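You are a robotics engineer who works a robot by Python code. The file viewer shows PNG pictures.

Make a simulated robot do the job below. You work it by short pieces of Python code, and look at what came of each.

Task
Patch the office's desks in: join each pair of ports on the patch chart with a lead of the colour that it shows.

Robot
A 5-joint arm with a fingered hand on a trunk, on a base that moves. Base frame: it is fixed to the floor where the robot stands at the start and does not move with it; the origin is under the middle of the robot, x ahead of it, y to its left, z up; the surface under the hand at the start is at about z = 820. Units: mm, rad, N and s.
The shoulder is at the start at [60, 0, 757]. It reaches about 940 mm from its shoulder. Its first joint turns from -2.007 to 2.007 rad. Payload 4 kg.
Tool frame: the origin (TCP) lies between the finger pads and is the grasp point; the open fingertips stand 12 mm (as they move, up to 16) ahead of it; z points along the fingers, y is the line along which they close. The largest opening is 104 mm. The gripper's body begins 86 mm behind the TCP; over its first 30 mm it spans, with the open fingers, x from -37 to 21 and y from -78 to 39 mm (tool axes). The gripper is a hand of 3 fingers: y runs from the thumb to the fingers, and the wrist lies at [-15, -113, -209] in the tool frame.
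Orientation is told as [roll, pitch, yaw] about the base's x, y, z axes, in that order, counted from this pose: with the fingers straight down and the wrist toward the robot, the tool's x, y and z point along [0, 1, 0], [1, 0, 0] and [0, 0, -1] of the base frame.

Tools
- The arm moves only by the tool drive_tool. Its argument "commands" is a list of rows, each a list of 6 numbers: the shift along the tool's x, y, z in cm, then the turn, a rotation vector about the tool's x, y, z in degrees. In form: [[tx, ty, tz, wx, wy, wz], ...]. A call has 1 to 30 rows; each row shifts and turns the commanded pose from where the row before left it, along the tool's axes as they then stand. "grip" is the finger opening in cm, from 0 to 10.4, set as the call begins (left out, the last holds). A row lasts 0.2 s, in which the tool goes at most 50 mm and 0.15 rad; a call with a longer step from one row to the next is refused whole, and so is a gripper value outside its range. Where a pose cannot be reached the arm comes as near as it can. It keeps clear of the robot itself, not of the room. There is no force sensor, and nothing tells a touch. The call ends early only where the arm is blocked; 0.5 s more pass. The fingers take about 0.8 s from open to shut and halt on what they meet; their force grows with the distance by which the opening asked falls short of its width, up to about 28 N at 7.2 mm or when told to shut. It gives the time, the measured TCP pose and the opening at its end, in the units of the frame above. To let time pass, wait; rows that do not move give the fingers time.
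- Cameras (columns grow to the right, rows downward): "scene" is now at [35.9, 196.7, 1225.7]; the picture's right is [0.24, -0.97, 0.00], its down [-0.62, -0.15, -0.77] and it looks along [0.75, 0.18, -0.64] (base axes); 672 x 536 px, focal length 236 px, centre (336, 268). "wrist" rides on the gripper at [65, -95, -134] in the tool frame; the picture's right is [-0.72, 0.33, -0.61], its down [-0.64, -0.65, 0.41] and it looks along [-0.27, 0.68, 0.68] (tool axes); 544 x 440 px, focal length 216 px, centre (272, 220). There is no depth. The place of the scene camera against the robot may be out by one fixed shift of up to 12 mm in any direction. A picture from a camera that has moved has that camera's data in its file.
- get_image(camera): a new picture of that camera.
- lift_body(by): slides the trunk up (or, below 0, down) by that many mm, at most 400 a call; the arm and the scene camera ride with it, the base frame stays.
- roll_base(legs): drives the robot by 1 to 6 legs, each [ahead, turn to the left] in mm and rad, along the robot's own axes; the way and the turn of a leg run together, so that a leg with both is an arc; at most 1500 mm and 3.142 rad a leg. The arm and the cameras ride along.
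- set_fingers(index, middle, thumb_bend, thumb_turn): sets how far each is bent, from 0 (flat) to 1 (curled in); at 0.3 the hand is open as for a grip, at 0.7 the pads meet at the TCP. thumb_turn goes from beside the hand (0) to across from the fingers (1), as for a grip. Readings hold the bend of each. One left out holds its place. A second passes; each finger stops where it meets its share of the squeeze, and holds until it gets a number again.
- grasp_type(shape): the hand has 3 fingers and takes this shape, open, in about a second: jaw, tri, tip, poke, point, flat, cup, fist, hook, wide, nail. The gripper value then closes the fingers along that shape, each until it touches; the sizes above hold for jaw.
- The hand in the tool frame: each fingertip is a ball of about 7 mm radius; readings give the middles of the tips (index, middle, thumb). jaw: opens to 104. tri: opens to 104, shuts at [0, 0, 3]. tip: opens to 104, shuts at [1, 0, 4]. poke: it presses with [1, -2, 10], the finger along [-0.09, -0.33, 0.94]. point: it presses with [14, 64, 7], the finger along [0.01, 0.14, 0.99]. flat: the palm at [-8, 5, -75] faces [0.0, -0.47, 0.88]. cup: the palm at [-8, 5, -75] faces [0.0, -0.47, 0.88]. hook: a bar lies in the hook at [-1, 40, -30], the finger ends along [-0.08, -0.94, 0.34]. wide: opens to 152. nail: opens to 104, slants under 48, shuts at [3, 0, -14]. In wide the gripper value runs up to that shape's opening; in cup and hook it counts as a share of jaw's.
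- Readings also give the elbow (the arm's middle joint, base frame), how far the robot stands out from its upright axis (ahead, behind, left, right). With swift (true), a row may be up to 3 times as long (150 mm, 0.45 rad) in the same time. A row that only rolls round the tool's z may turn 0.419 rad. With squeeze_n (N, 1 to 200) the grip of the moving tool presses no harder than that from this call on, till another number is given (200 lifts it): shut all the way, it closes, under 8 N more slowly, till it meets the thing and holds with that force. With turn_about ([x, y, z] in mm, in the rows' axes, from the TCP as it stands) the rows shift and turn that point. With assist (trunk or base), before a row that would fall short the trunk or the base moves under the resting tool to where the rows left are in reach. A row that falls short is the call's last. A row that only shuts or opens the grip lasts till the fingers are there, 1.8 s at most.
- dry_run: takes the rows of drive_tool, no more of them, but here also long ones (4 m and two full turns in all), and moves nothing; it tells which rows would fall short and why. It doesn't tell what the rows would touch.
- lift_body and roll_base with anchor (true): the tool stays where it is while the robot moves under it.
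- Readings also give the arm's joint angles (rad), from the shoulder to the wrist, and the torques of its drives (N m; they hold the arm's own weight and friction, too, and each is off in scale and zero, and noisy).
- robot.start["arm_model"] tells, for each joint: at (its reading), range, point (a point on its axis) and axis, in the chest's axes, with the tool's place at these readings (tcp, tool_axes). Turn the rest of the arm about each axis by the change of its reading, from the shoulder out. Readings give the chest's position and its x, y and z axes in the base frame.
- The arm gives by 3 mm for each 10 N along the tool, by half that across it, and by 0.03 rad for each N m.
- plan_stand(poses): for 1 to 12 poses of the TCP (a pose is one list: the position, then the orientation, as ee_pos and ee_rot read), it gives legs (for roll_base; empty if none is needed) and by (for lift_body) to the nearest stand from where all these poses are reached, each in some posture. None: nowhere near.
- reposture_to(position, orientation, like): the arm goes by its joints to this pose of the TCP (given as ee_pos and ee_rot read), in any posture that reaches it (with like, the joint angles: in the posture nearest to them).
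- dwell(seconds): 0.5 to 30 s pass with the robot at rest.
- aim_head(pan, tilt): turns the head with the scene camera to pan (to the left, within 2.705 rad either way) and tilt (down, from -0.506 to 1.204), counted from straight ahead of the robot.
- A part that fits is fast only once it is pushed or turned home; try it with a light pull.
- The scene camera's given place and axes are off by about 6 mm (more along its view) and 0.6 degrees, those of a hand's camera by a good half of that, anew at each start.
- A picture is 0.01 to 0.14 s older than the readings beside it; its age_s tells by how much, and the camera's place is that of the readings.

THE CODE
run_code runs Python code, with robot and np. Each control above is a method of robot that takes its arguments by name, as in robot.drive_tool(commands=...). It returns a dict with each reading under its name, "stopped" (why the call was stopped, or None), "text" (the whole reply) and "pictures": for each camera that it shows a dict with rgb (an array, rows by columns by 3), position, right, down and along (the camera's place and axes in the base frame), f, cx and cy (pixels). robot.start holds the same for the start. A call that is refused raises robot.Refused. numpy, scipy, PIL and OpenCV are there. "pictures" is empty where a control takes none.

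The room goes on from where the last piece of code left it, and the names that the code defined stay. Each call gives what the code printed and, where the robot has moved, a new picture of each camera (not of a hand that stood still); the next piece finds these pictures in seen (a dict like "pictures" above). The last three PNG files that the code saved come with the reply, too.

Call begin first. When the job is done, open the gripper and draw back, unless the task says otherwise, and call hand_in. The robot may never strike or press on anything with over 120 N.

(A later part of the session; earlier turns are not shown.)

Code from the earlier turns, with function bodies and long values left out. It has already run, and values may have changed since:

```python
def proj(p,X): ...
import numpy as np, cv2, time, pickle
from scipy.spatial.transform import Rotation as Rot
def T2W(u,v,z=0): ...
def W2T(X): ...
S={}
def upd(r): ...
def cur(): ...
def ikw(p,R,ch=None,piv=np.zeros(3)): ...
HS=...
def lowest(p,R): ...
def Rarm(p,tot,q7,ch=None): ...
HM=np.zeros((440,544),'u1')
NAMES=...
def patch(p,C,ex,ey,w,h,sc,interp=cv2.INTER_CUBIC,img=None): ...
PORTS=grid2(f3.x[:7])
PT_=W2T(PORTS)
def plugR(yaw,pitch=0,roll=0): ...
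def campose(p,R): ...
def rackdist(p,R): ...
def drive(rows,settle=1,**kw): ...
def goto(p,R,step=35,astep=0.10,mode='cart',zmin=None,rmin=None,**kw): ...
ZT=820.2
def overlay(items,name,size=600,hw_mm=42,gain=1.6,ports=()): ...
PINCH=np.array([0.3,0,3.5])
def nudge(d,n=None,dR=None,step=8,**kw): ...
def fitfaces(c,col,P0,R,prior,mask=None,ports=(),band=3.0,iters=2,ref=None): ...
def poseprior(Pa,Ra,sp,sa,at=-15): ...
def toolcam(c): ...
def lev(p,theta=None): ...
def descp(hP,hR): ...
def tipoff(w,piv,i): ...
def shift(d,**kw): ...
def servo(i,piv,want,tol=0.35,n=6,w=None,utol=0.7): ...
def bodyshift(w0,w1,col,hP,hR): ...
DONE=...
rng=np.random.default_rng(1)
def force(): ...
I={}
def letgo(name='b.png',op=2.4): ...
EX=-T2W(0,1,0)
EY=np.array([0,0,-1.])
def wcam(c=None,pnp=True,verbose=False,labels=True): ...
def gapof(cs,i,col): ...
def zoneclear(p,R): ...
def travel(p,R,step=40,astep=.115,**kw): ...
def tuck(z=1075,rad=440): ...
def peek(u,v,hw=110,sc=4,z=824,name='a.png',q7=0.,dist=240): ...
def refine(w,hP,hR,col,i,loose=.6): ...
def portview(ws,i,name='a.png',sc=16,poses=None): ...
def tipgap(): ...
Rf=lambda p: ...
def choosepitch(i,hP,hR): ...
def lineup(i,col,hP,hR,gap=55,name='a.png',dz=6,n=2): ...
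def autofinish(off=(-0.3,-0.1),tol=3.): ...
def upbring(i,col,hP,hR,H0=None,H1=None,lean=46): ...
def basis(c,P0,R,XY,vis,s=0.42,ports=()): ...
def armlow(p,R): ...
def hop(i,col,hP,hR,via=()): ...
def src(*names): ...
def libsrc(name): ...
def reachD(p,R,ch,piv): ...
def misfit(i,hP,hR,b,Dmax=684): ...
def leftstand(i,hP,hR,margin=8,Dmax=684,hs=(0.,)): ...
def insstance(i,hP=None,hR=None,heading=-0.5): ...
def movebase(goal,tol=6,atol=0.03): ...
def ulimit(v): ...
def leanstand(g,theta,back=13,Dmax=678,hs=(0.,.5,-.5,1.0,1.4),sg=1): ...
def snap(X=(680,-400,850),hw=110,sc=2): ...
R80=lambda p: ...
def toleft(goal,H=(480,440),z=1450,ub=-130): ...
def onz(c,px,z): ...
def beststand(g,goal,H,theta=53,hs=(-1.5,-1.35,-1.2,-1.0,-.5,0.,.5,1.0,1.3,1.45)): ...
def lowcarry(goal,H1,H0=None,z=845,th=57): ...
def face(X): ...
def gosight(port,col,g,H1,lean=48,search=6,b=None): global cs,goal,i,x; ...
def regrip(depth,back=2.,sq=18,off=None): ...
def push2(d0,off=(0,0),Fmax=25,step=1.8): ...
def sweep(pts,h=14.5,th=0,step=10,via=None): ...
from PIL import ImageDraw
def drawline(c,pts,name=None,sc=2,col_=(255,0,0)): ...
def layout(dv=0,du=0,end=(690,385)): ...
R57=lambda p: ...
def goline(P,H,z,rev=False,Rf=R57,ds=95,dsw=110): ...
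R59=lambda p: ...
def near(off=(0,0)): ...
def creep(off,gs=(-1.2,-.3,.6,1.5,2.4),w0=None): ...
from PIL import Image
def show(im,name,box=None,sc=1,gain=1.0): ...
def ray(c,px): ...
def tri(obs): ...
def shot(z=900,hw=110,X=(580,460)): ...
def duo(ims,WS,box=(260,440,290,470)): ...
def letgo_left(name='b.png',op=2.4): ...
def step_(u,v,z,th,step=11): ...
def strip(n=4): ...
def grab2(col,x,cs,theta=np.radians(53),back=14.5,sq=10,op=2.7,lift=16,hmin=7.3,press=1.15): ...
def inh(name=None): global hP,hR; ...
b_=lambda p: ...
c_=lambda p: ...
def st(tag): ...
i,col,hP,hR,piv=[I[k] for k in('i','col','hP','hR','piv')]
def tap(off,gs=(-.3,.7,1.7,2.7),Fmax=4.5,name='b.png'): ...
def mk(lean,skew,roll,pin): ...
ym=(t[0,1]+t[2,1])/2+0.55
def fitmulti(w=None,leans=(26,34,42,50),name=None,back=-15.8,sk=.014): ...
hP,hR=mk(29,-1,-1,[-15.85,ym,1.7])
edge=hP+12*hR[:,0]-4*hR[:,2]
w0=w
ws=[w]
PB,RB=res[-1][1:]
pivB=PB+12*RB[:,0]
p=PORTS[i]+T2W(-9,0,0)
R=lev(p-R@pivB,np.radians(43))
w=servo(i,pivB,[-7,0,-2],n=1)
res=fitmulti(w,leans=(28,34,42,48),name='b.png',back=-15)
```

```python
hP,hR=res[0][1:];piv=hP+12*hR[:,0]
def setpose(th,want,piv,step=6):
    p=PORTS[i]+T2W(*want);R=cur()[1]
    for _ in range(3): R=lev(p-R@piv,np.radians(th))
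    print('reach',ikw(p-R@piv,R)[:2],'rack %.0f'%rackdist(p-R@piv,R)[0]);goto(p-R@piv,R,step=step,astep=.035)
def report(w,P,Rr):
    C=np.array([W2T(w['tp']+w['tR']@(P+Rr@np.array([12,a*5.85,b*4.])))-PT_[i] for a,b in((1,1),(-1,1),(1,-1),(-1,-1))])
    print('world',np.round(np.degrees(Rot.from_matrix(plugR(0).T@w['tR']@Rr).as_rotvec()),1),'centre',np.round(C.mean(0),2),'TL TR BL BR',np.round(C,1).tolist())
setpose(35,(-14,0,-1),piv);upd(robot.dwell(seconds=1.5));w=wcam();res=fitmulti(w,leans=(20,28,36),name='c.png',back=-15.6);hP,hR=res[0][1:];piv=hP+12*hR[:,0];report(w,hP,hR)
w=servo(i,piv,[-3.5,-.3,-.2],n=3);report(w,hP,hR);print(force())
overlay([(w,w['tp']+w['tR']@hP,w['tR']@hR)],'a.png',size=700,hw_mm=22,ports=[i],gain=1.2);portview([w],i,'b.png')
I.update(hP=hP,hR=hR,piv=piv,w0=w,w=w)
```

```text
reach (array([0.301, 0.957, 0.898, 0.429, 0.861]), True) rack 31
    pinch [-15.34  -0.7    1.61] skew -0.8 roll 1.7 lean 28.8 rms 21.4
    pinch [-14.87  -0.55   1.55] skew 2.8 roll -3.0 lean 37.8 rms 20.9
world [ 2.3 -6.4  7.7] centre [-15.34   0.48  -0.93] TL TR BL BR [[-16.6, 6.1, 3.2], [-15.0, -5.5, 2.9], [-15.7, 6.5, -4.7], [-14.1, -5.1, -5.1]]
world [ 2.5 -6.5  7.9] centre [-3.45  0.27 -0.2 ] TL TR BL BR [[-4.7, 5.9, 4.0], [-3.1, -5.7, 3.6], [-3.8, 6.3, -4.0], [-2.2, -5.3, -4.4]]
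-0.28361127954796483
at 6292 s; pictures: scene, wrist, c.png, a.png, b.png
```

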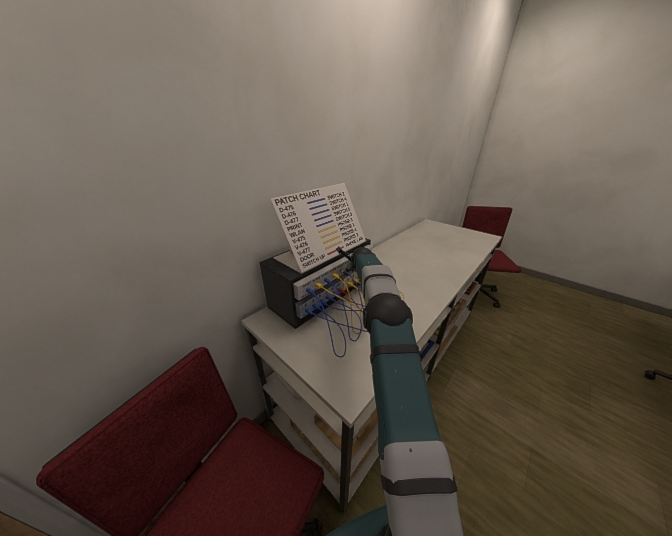

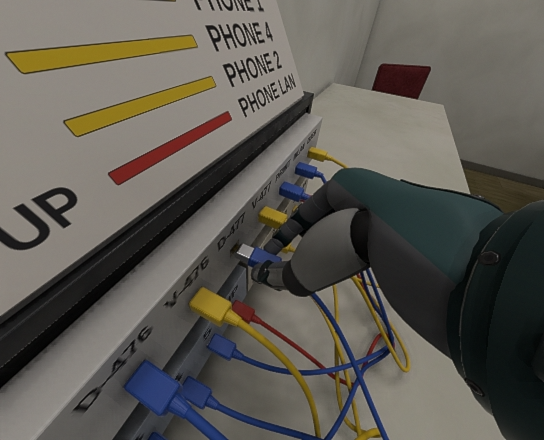

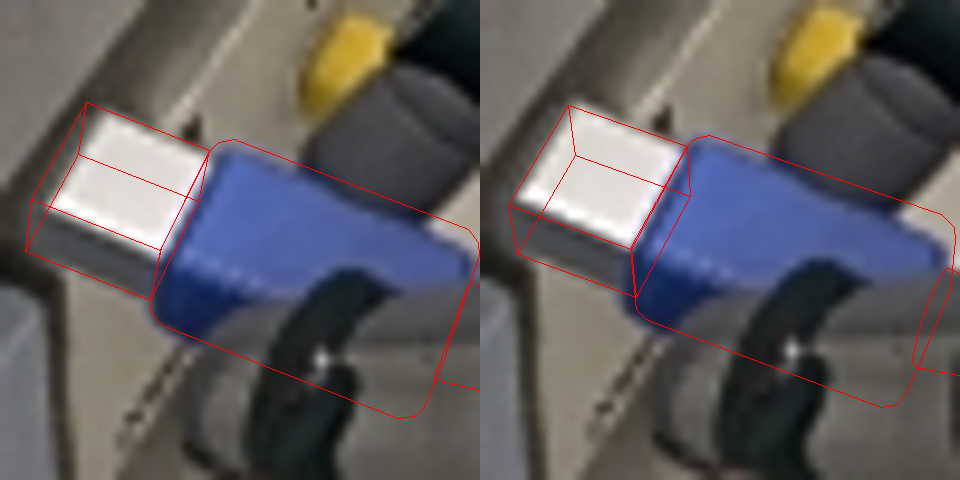

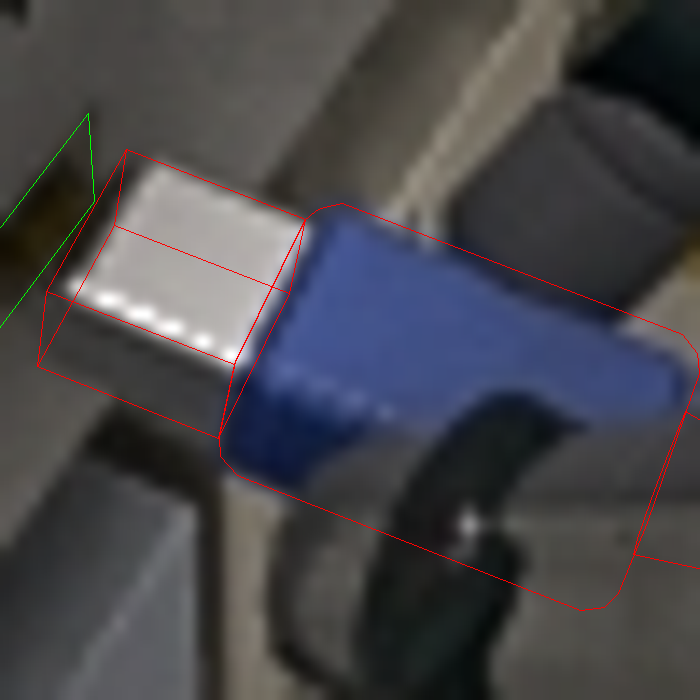

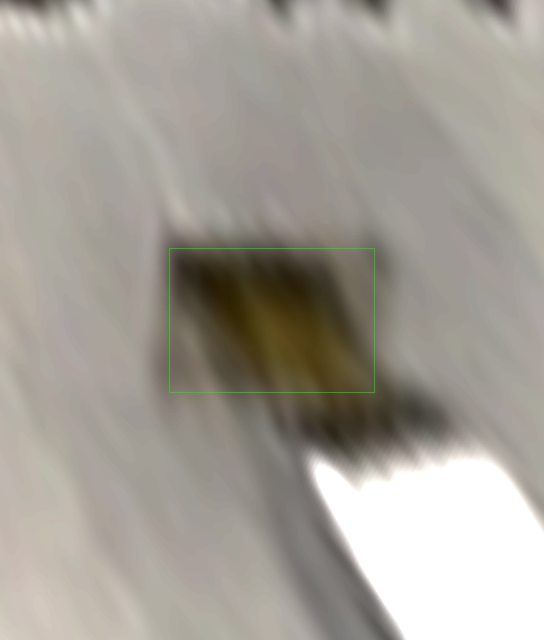

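```python
def probe(off,start=-2.8,Fmax=3.2,n=8,dirn=(1,.12,.15)):
    i,col,hP,hR,piv,w0=[I[k] for k in('i','col','hP','hR','piv','w0')];d=np.array(dirn)
    w=servo(i,piv,np.r_[0,off]+start*d*[1,0,0],n=3,tol=.3,utol=.6);ws=[w]
    for k in range(n):
        t=tipoff(w,piv,i);e=np.r_[0,off]+max(t[0]+1,0)*d-t;e[0]=1.1;e[1:]=np.clip(e[1:]*.5,-.3,.3);shift(e);w=wcam()
        bs=bodyshift(w0,w,col,hP,hR);t=tipoff(w,piv,i);F=force();dep=t[0]-bs[0]/1.05;print(' ',np.round(t,2),np.round(bs,2),'depth %.1f F %.1f'%(dep,F));ws.append(w)
        if F>Fmax or dep>2.6: break
    I.update(w=w,off=np.array(off,float));return dep,F,ws
def pv(ws,name='b.png',g=1.5):
    ims=[]
    for w_ in ws:
        im,_=patch(w_,PORTS[i],EX,EY,26,28,16);I_=show(im,None,None,1,g);d=ImageDraw.Draw(I_,'RGBA');cx,cy=13*16,14*16;d.rectangle([cx-6.4*16,cy-4.5*16,cx+6.4*16,cy+4.5*16],outline=(0,255,0,140));ims.append(np.array(I_))
    show(np.hstack(ims),name)
dep,F,ws=probe((-0.3,0.0));pv(ws[-3:]);w=ws[-1]
overlay([(w,w['tp']+w['tR']@hP,w['tR']@hR)],'a.png',size=700,hw_mm=22,ports=[i],gain=1.2)
```

```text
[-1.7  -0.21  0.52] [-0.46 -0.57 -0.29] depth -1.3 F -0.1
  [-0.18 -0.09  0.24] [-0.57  0.02 -1.35] depth 0.4 F -0.5
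  [0.21 0.2  0.1 ] [-0.54  0.04 -1.45] depth 0.7 F -0.8
  [ 0.77 -0.26  0.21] [-0.3   0.4  -1.67] depth 1.1 F -0.3
  [ 1.43 -0.83  0.47] [ 0.15  0.93 -3.19] depth 1.3 F 0.1
  [ 3.76 -1.14  0.14] [ 0.62  1.53 -4.94] depth 3.2 F 0.5
at 6299 s; pictures: scene, wrist, b.png, a.png
```

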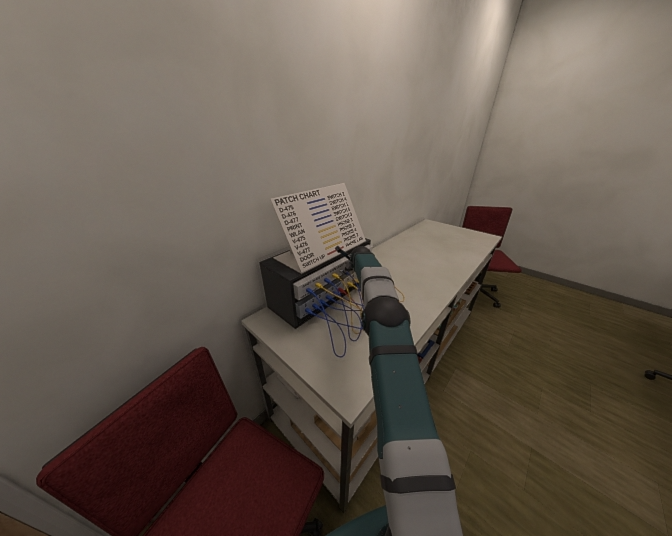

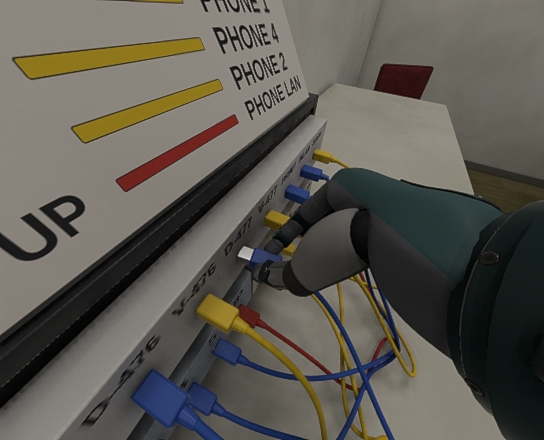

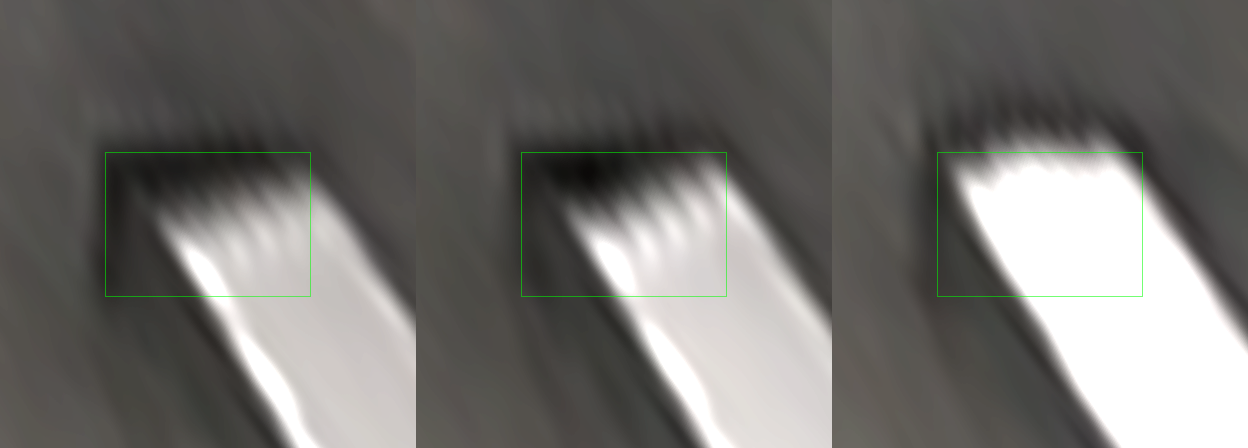

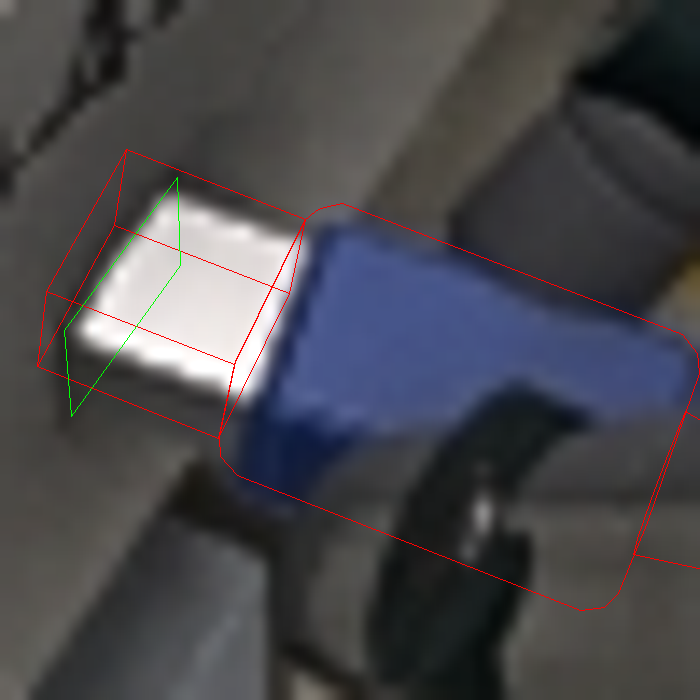

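```python
w0=I['w0'];ws=[I['w']]
for k in range(4):
    shift([1.2,0.1,0.25]);w=wcam();bs=bodyshift(w0,w,col,hP,hR);t=tipoff(w,piv,i);F=force();dep=t[0]-bs[0]/1.05;print(' ',np.round(t,2),np.round(bs,2),'depth %.1f F %.1f'%(dep,F),tipgap());ws.append(w)
    if F>5: break
I['w']=w;pv(ws[-3:],g=1.2);show(np.hstack([np.array(show(w_,None,box=(222,228,292,285),sc=5,gain=1.2)) for w_ in ws]),'a.png')
```

```text
[ 3.13 -1.4   0.22] [-0.25  0.49 -5.75] depth 3.4 F 4.2 23.6
  [ 4.75 -0.31  1.46] [ 0.74  1.45 -5.65] depth 4.0 F 4.4 24.5
  [5.22 0.12 2.11] [ 0.71  1.38 -5.82] depth 4.5 F 4.3 22.6
  [5.71 0.15 2.1 ] [ 0.58  1.33 -5.75] depth 5.2 F 4.4 22.7
at 6302 s; pictures: scene, wrist, b.png, a.png
```

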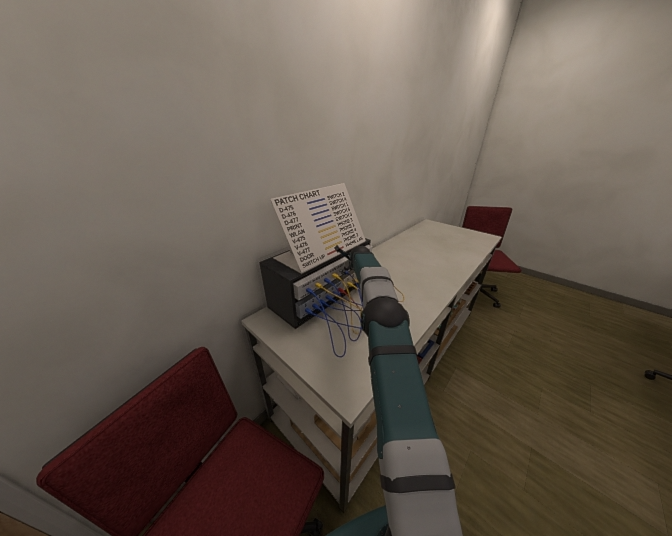

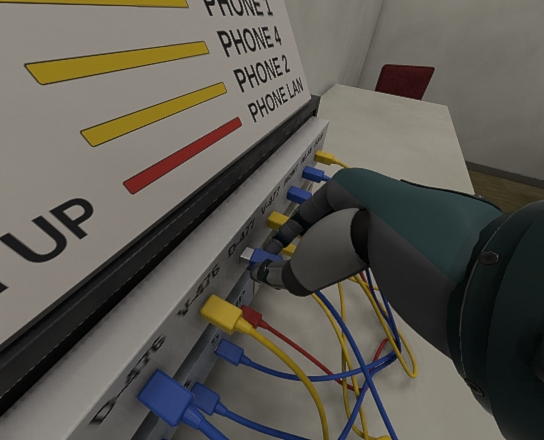

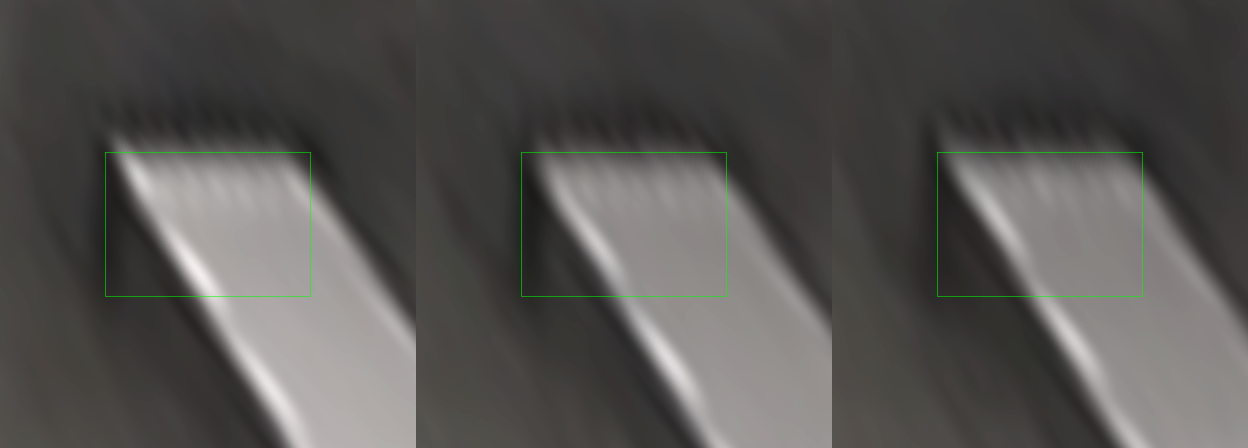

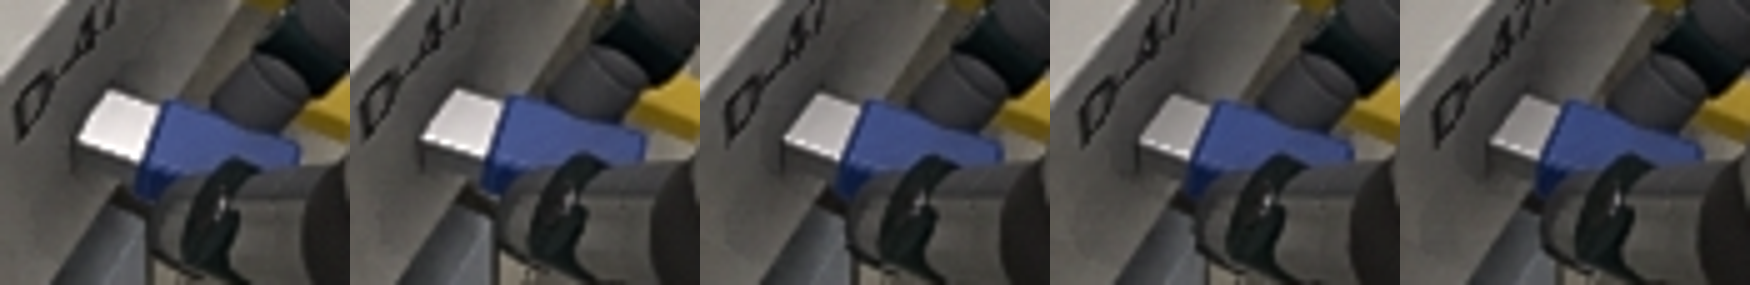

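```python
pin=PINCH.copy();t0=tipoff(w,pin,i);print('pinch rel. port',t0,'in hand',hR.T@(PINCH-hP))
p,R=cur();pp=p+R@pin;want=np.array([t0[0],-0.6,2.2]);pp=pp+T2W(0,*np.clip(want[1:]-t0[1:],-2,2))
R1=R
for _ in range(3): R1=lev(pp-R1@pin,np.radians(42))
goto(pp-R1@pin,R1,step=3,astep=.025);w=wcam();print(tipoff(w,pin,i),force(),tipgap())
w=servo(i,pin,[t0[0]+.5,-0.6,2.2],n=2,tol=.5,utol=.8,w=w);print(tipoff(w,pin,i),force(),tipgap())
P0=PORTS[i]+T2W(-7,0,0);Pa=w['tR'].T@(P0-w['tp']);Ra=w['tR'].T@plugR(0);P,Rr,q=refine(w,Pa,Ra,col,i,loose=1.5);print(descp(P,Rr),q);report(w,P,Rr)
overlay([(w,w['tp']+w['tR']@P,w['tR']@Rr)],'a.png',size=700,hw_mm=22,ports=[i],gain=1.3)
```

```text
pinch rel. port [-21.236  -4.517   0.487] in hand [-15.343  -0.695   1.613]
[-20.733  -2.5     0.533] 3.6765533299410467 23.1
[-20.626  -1.072   1.859] 4.178368361144412 23.8
pinch [-15.14  -0.46   1.06] skew 8.3 roll 1.5 lean 56.2 19.77724619288634
world [-0.1 14.5 -4.6] centre [ 5.34 -2.75 -5.94] TL TR BL BR [[6.8, 3.0, -2.1], [5.9, -8.6, -2.0], [4.8, 3.1, -9.9], [3.9, -8.5, -9.7]]
at 6305 s; pictures: scene, wrist, a.png
```

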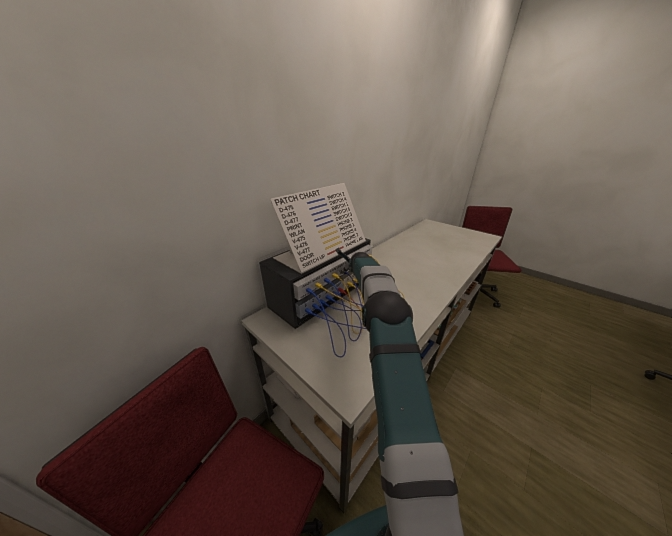

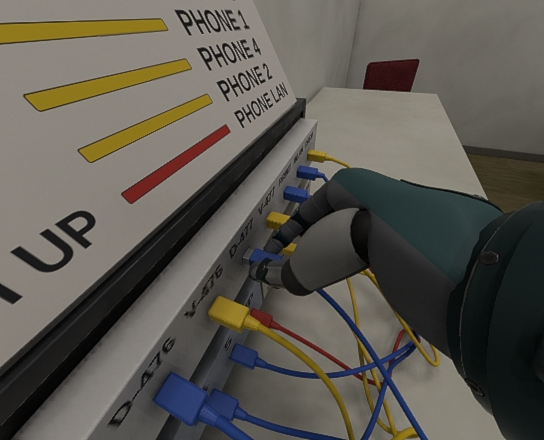

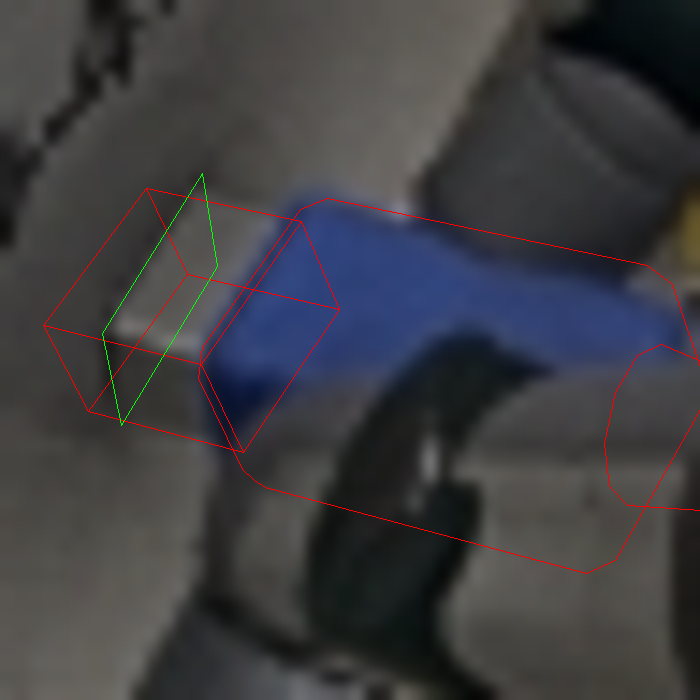

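```python
g0=gapof(w,i,col);print('gap',g0)
g0=float(np.clip(g0,5,7));P0=PORTS[i]+T2W(-g0,0,0);hP=w['tR'].T@(P0-w['tp']);hR=w['tR'].T@plugR(0);piv=hP+12*hR[:,0];w0=w;print(descp(hP,hR))
I.update(hP=hP,hR=hR,piv=piv,w0=w0,w=w,off=np.zeros(2));dep=[];ws=[];done=False
for k in range(10):
    t=tipoff(w,piv,i);e=-t;e[1:]=np.clip(e[1:]*.3,-.4,.4);e[0]=2.3
    shift(e);w=wcam();bs=bodyshift(w0,w,col,hP,hR);t=tipoff(w,piv,i);d=t[0]-bs[0]/1.05;dep.append(d);F=force();ws.append(w)
    print(' ',np.round(t,1),np.round(bs,1),'depth %.1f F %.1f gap %.1f'%(d,F,tipgap()))
    if tipgap()<20 or abs(bs[1])>3.5 or bs[0]>5 or F>22: break
    if d>11 and F>14 and len(dep)>1 and d-dep[-2]<.5: done=True;break
I['w']=w;print(done,gapof(w,i,col));portview(ws[-2:],i,'b.png')
```

```text
gap 5.575258761415485
pinch [-15.05  -1.07   1.86] skew 3.9 roll 0.1 lean 41.8
  [7.1 0.  0.5] [ 0.8  0.3 -0. ] depth 6.4 F 8.0 gap 24.1
  [ 8.3 -0.4  1.2] [ 1.3  0.7 -0.6] depth 7.1 F 10.5 gap 24.1
  [ 9.7 -0.3  0.9] [1.8 0.6 0. ] depth 8.0 F 12.3 gap 24.4
  [12.6 -0.4  1. ] [1.7 0.6 0.1] depth 11.0 F 10.9 gap 24.4
  [14.2 -0.2  0.6] [1.3 0.2 0.7] depth 12.9 F 12.8 gap 24.4
  [15.6 -0.6  1.1] [2.2 0.5 0.9] depth 13.5 F 18.2 gap 24.4
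  [18.1  0.9  2.1] [5.  1.2 2. ] depth 13.3 F 17.3 gap 22.8
True -1.9134152769474855
at 6309 s; pictures: scene, wrist, b.png
```

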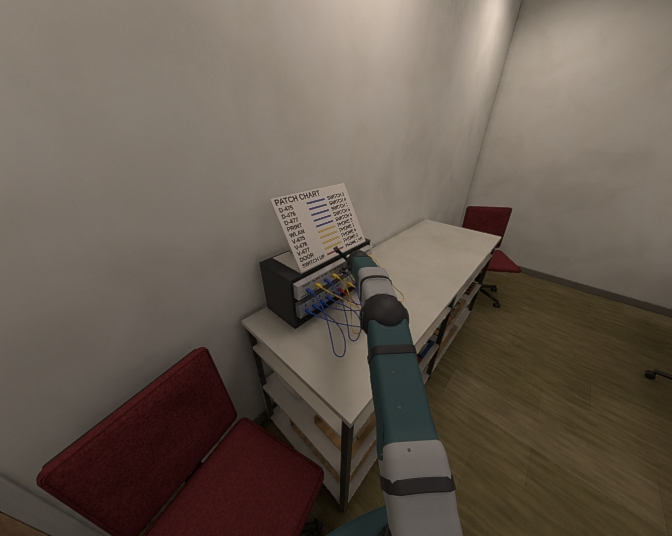

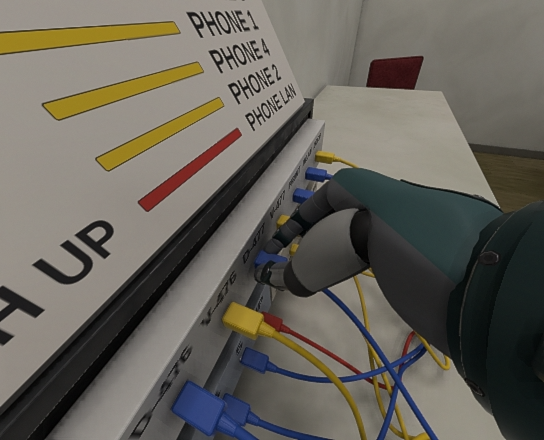

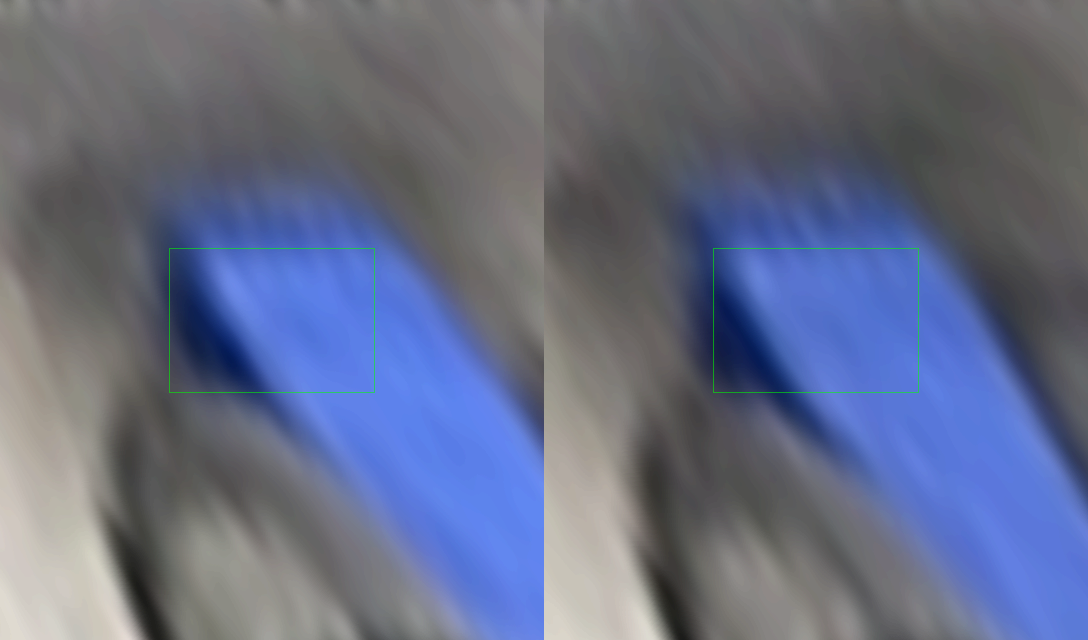

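```python
letgo();print(len(DONE),DONE,W2T(cur()[0]))
```

```text
pulled with 4.6 N [14.233  1.562  0.566]
gap to the panel -0.5 -0.3
20 {'P4': 'y', 'PLAN': 'r', 'S5': 'b', 'SUP': 'r', 'P3': 'y', 'P2': 'y', 'P1': 'y', 'DOOR': 'y', 'PRINT': 'b', 'V476': 'y', 'S4': 'b', 'D476': 'b', 'S3': 'b', 'WLAN': 'b', 'S2': 'b', 'V475': 'y', 'V477': 'y', 'D475': 'b', 'S1': 'b', 'D477': 'b'} [ 684.274  151.22  1073.1  ]
at 6317 s; pictures: scene, wrist, b.png
```

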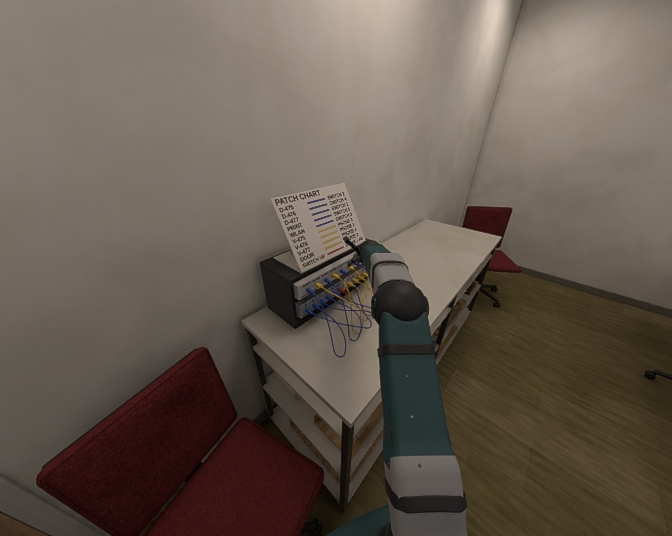

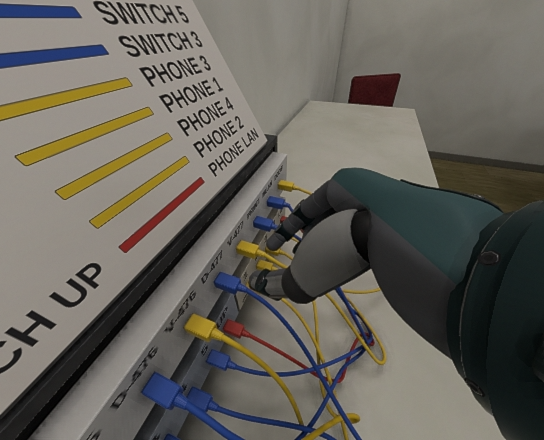

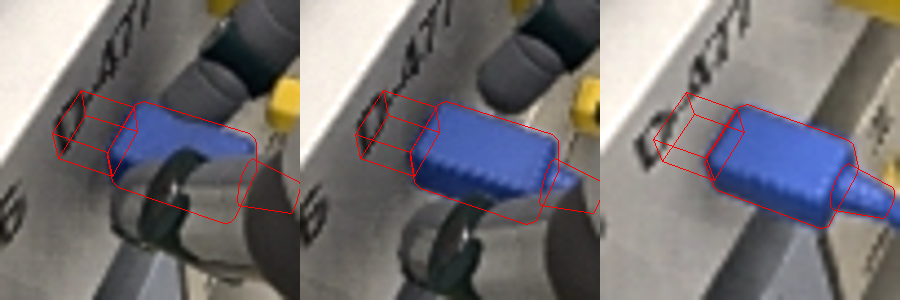

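```python
nudge(T2W(-50,0,50),step=15)
def portsview(idx,dist=230,n=2500):
    X=np.mean([PORTS[k] for k in idx],0);best=None
    for k in range(n):
        p=X+T2W(rng.uniform(-260,-40),rng.uniform(-200,200),0);p[2]=rng.uniform(1100,1230);R=Rarm(p,rng.uniform(1.6,3.2),rng.uniform(-1.5,1.5));c=campose(p,R)
        G=np.array([PORTS[j]+T2W(-d,0,0) for j in idx for d in (0,25)]);D=G-c['position']
        if (D@c['along']).min()<60 or W2T(c['position'])[0]>690: continue
        uv=proj(c,G)
        if not((uv>25).all() and (uv[:,0]<520).all() and (uv[:,1]<415).all()): continue
        if any(HM[int(b+db),int(a+da)] for a,b in uv for da,db in((0,0),(12,0),(0,12),(0,-12))): continue
        Dn=np.linalg.norm(D,axis=1);cost=Dn.mean()/dist+2*np.abs(W2T(D)[:,0]/Dn-.55).mean()
        if best and cost>best[0]: continue
        if rackdist(p,R)[0]<30 or zoneclear(p,R)<15 or not ikw(p,R)[1]: continue
        best=(cost,p,R)
    travel(*best[1:]);return wcam()
print(NAMES)
GAP={};TILES={}
def check(names):
    idx=[NAMES.index(n) for n in names];w=portsview(idx)
    for n,k in zip(names,idx):
        GAP[n]=gapof(w,k,DONE[n]);TILES[n]=np.array(overlay([(w,PORTS[k],plugR(0))],None,size=260,hw_mm=32,gain=1.7))
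    print({n:round(GAP[n],1) for n in names});return w
wa=check(['D475','V475','D476','S1','S2','S3','S4']);wb=check(['V476','D477','V477','S5','SUP','P1'])
def sheet(names,name,per=5):
    T=[]
    for n in names:
        im=Image.fromarray(TILES[n]);ImageDraw.Draw(im).text((5,5),n,fill=(0,255,0));T.append(np.array(im))
    while len(T)%per: T.append(np.zeros_like(T[0]))
    show(np.vstack([np.hstack(T[k:k+per]) for k in range(0,len(T),per)]),name)
sheet(list(TILES),'a.png');show(np.hstack([wa['rgb'],wb['rgb']]),'b.png',sc=1.5,gain=1.3)
```

```text
['D475', 'V475', 'D476', 'V476', 'D477', 'V477', 'PRINT', 'WLAN', 'DOOR', 'S1', 'S2', 'S3', 'S4', 'S5', 'SUP', 'P1', 'P2', 'P3', 'P4', 'PLAN']
{'D475': np.float64(-0.6), 'V475': np.float64(-0.5), 'D476': np.float64(-0.1), 'S1': np.float64(-0.8), 'S2': np.float64(-0.3), 'S3': np.float64(0.4), 'S4': np.float64(1.8)}
{'V476': np.float64(-0.8), 'D477': np.float64(-0.1), 'V477': np.float64(0.5), 'S5': np.float64(-0.6), 'SUP': np.float64(0.6), 'P1': np.float64(1.4)}
at 6326 s; pictures: scene, wrist, a.png, b.png
```

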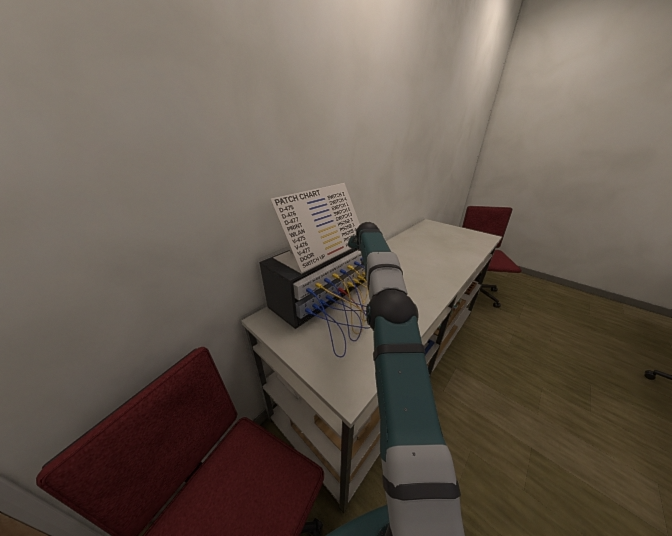

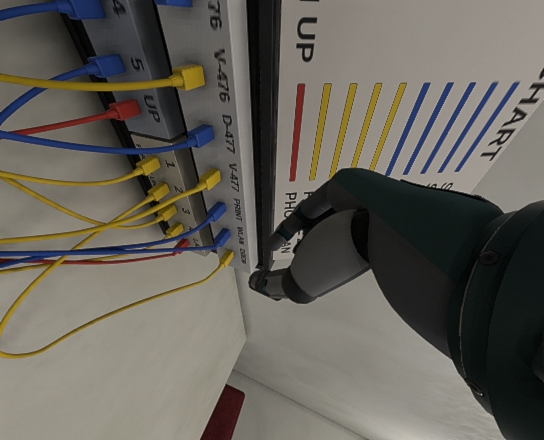

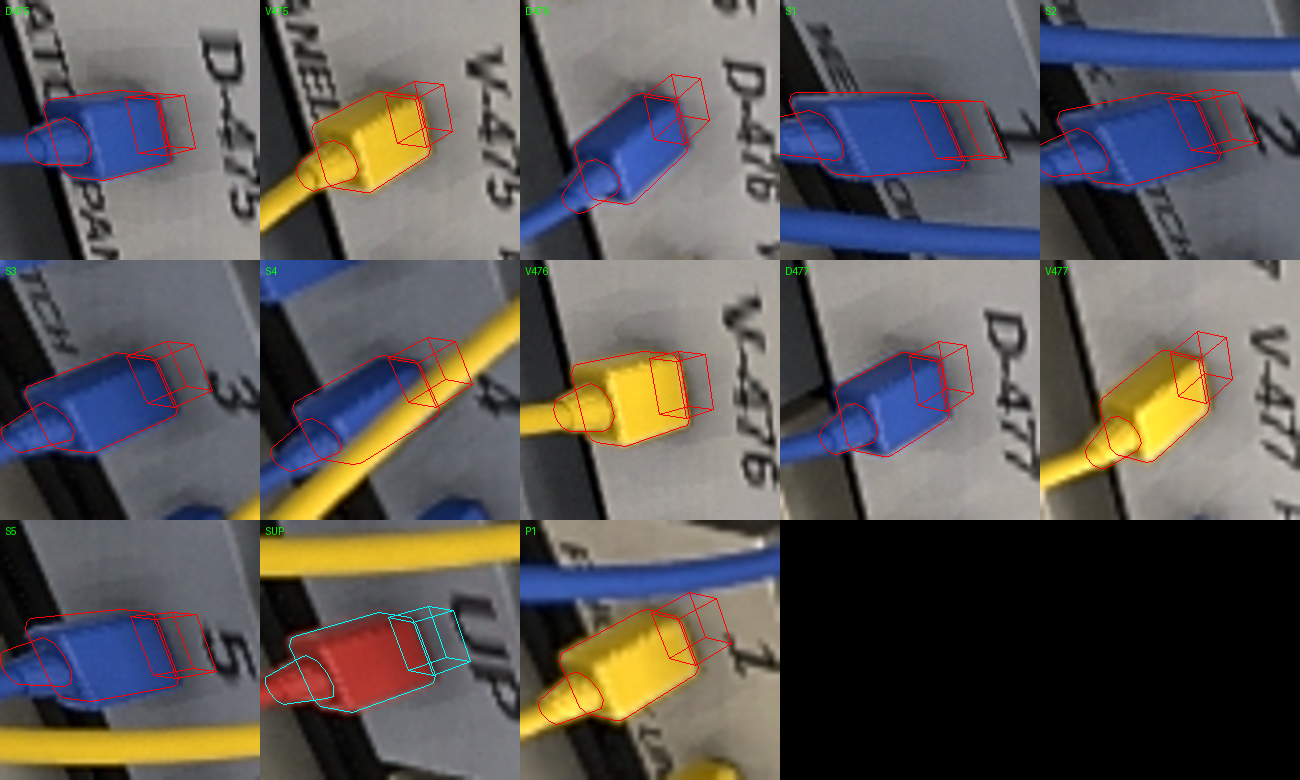

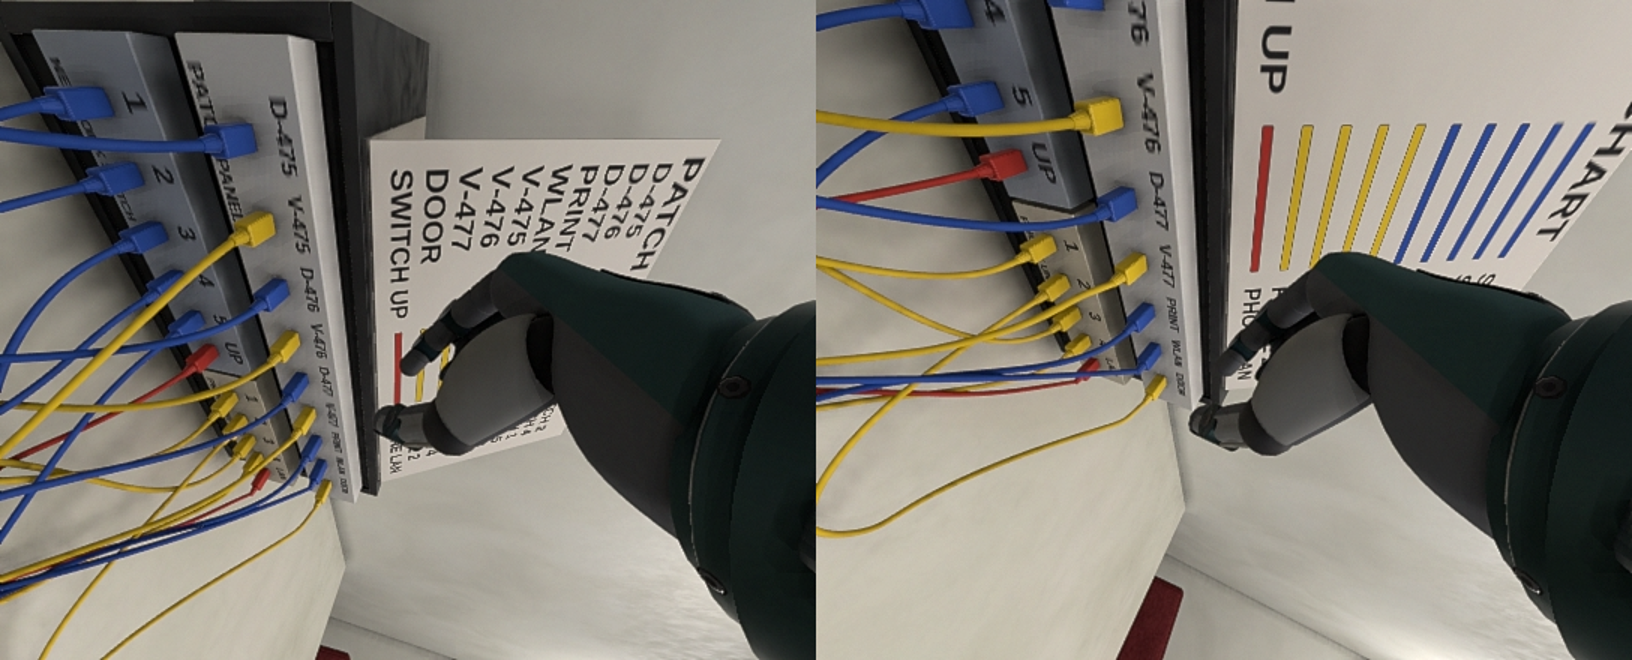

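```python
tuck(z=1130);print(movebase((0,120,-1.2)));face((700,100));TILES={}
wa=check(['PRINT','WLAN','DOOR','P3','P4','PLAN']);wb=check(['P1','P2','SUP']);wc=check(['S3','S4','S5'])
sheet(list(TILES),'a.png',per=4);show(np.hstack([wa['rgb'],wb['rgb'],wc['rgb']]),'b.png',sc=1.1,gain=1.3)
```

```text
[  0.96  123.13   -1.201]
{'PRINT': np.float64(-0.8), 'WLAN': np.float64(-0.6), 'DOOR': np.float64(0.3), 'P3': np.float64(4.8), 'P4': np.float64(1.2), 'PLAN': np.float64(0.2)}
{'P1': np.float64(1.4), 'P2': np.float64(1.3), 'SUP': np.float64(0.8)}
{'S3': np.float64(-7.5), 'S4': np.float64(0.4), 'S5': np.float64(0.4)}
at 6354 s; pictures: scene, wrist, a.png, b.png
```

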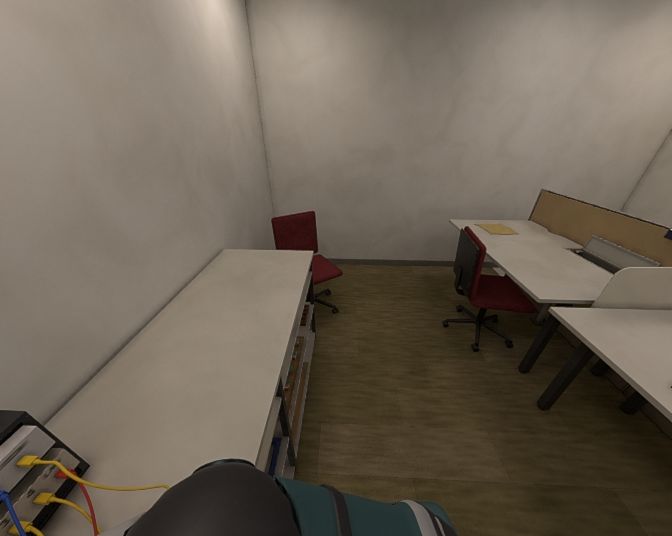

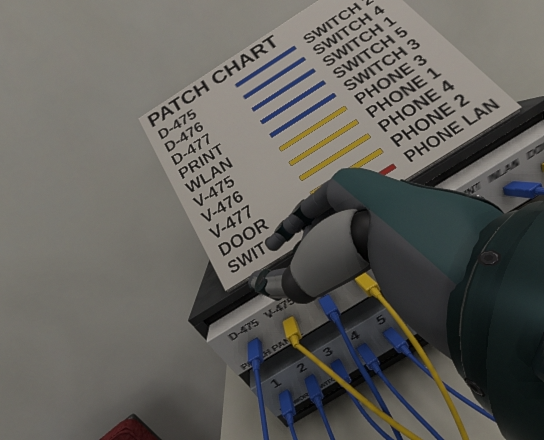

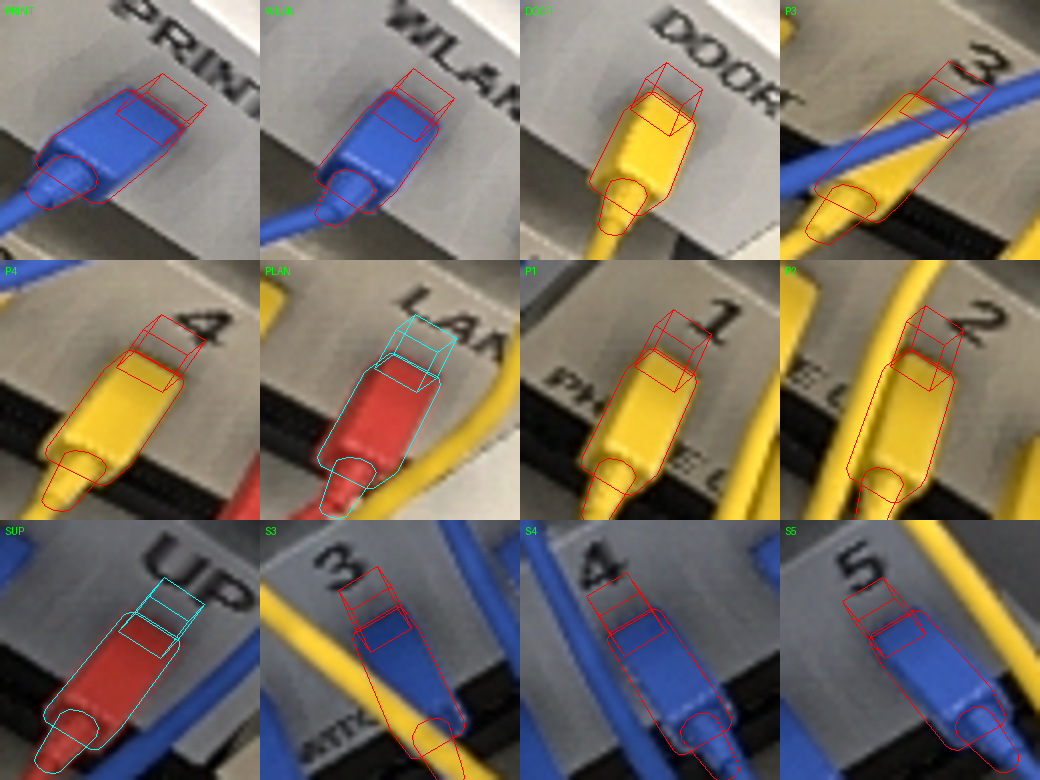

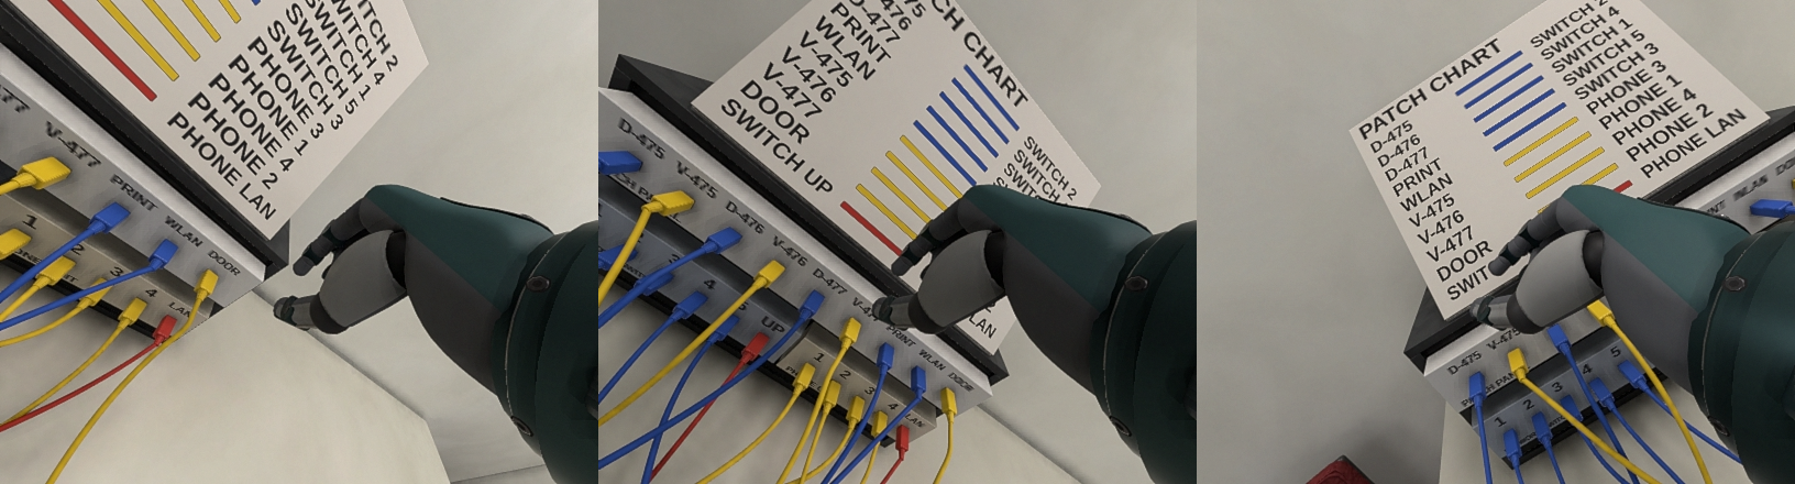

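```python
def sideview(idx,n=6000):
    best=None
    for k in range(n):
        p=T2W(rng.uniform(560,760),rng.uniform(-420,-140),rng.uniform(900,1150));R=Rarm(p,rng.uniform(1.6,3.4),rng.uniform(-2,2));c=campose(p,R)
        G=np.array([PORTS[j]+T2W(-d,0,0) for j in idx for d in (0,25)]);D=G-c['position']
        if (D@c['along']).min()<60 or W2T(c['position'])[0]>715: continue
        uv=proj(c,G)
        if not((uv>25).all() and (uv[:,0]<520).all() and (uv[:,1]<415).all()): continue
        if any(HM[int(b+db),int(a+da)] for a,b in uv for da,db in((0,0),(12,0),(0,12),(0,-12))): continue
        Dn=np.linalg.norm(D,axis=1);cost=Dn.mean()/250+3*np.abs(W2T(D)[:,0]/Dn-.2).mean()+abs(W2T(D)[:,2]/Dn+.45).mean()
        if best and cost>best[0]: continue
        X=W2T(p+HS[:,:3]@R.T)
        if rackdist(p,R)[0]<35 or zoneclear(p,R)<15 or lowest(p,R)[0]<ZT+50 or ((X[:,1]+HS[:,3]>-150)&(X[:,2]-HS[:,3]<1060)).any() or not ikw(p,R)[1]: continue
        best=(cost,p,R)
    return best
idx=[NAMES.index(n) for n in('P1','P2','P3','P4','PLAN')];best=sideview(idx);print(best and (best[0],W2T(best[1]),W2T(campose(*best[1:])['position'])))
if best:
    travel(*best[1:]);w=wcam();uv=proj(w,np.array([PORTS[k] for k in idx]));b=np.r_[uv.min(0)-35,uv.max(0)+35];show(w,'a.png',box=b,sc=900/max(b[2]-b[0],b[3]-b[1]),gain=1.6)
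    print([round(gapof(w,k,DONE[NAMES[k]]),1) for k in idx])
w=peek(600,140,hw=260,sc=2.3,z=900,name='b.png')
```

```text
(np.float64(2.0552049815063764), array([ 587.762, -148.085, 1077.468]), array([ 658.042, -164.664, 1245.836]))
[np.float64(-1.7), np.float64(1.2), np.float64(-1.4), np.float64(-1.2), np.float64(-1.2)]
at 6362 s; pictures: scene, wrist, a.png, b.png
```

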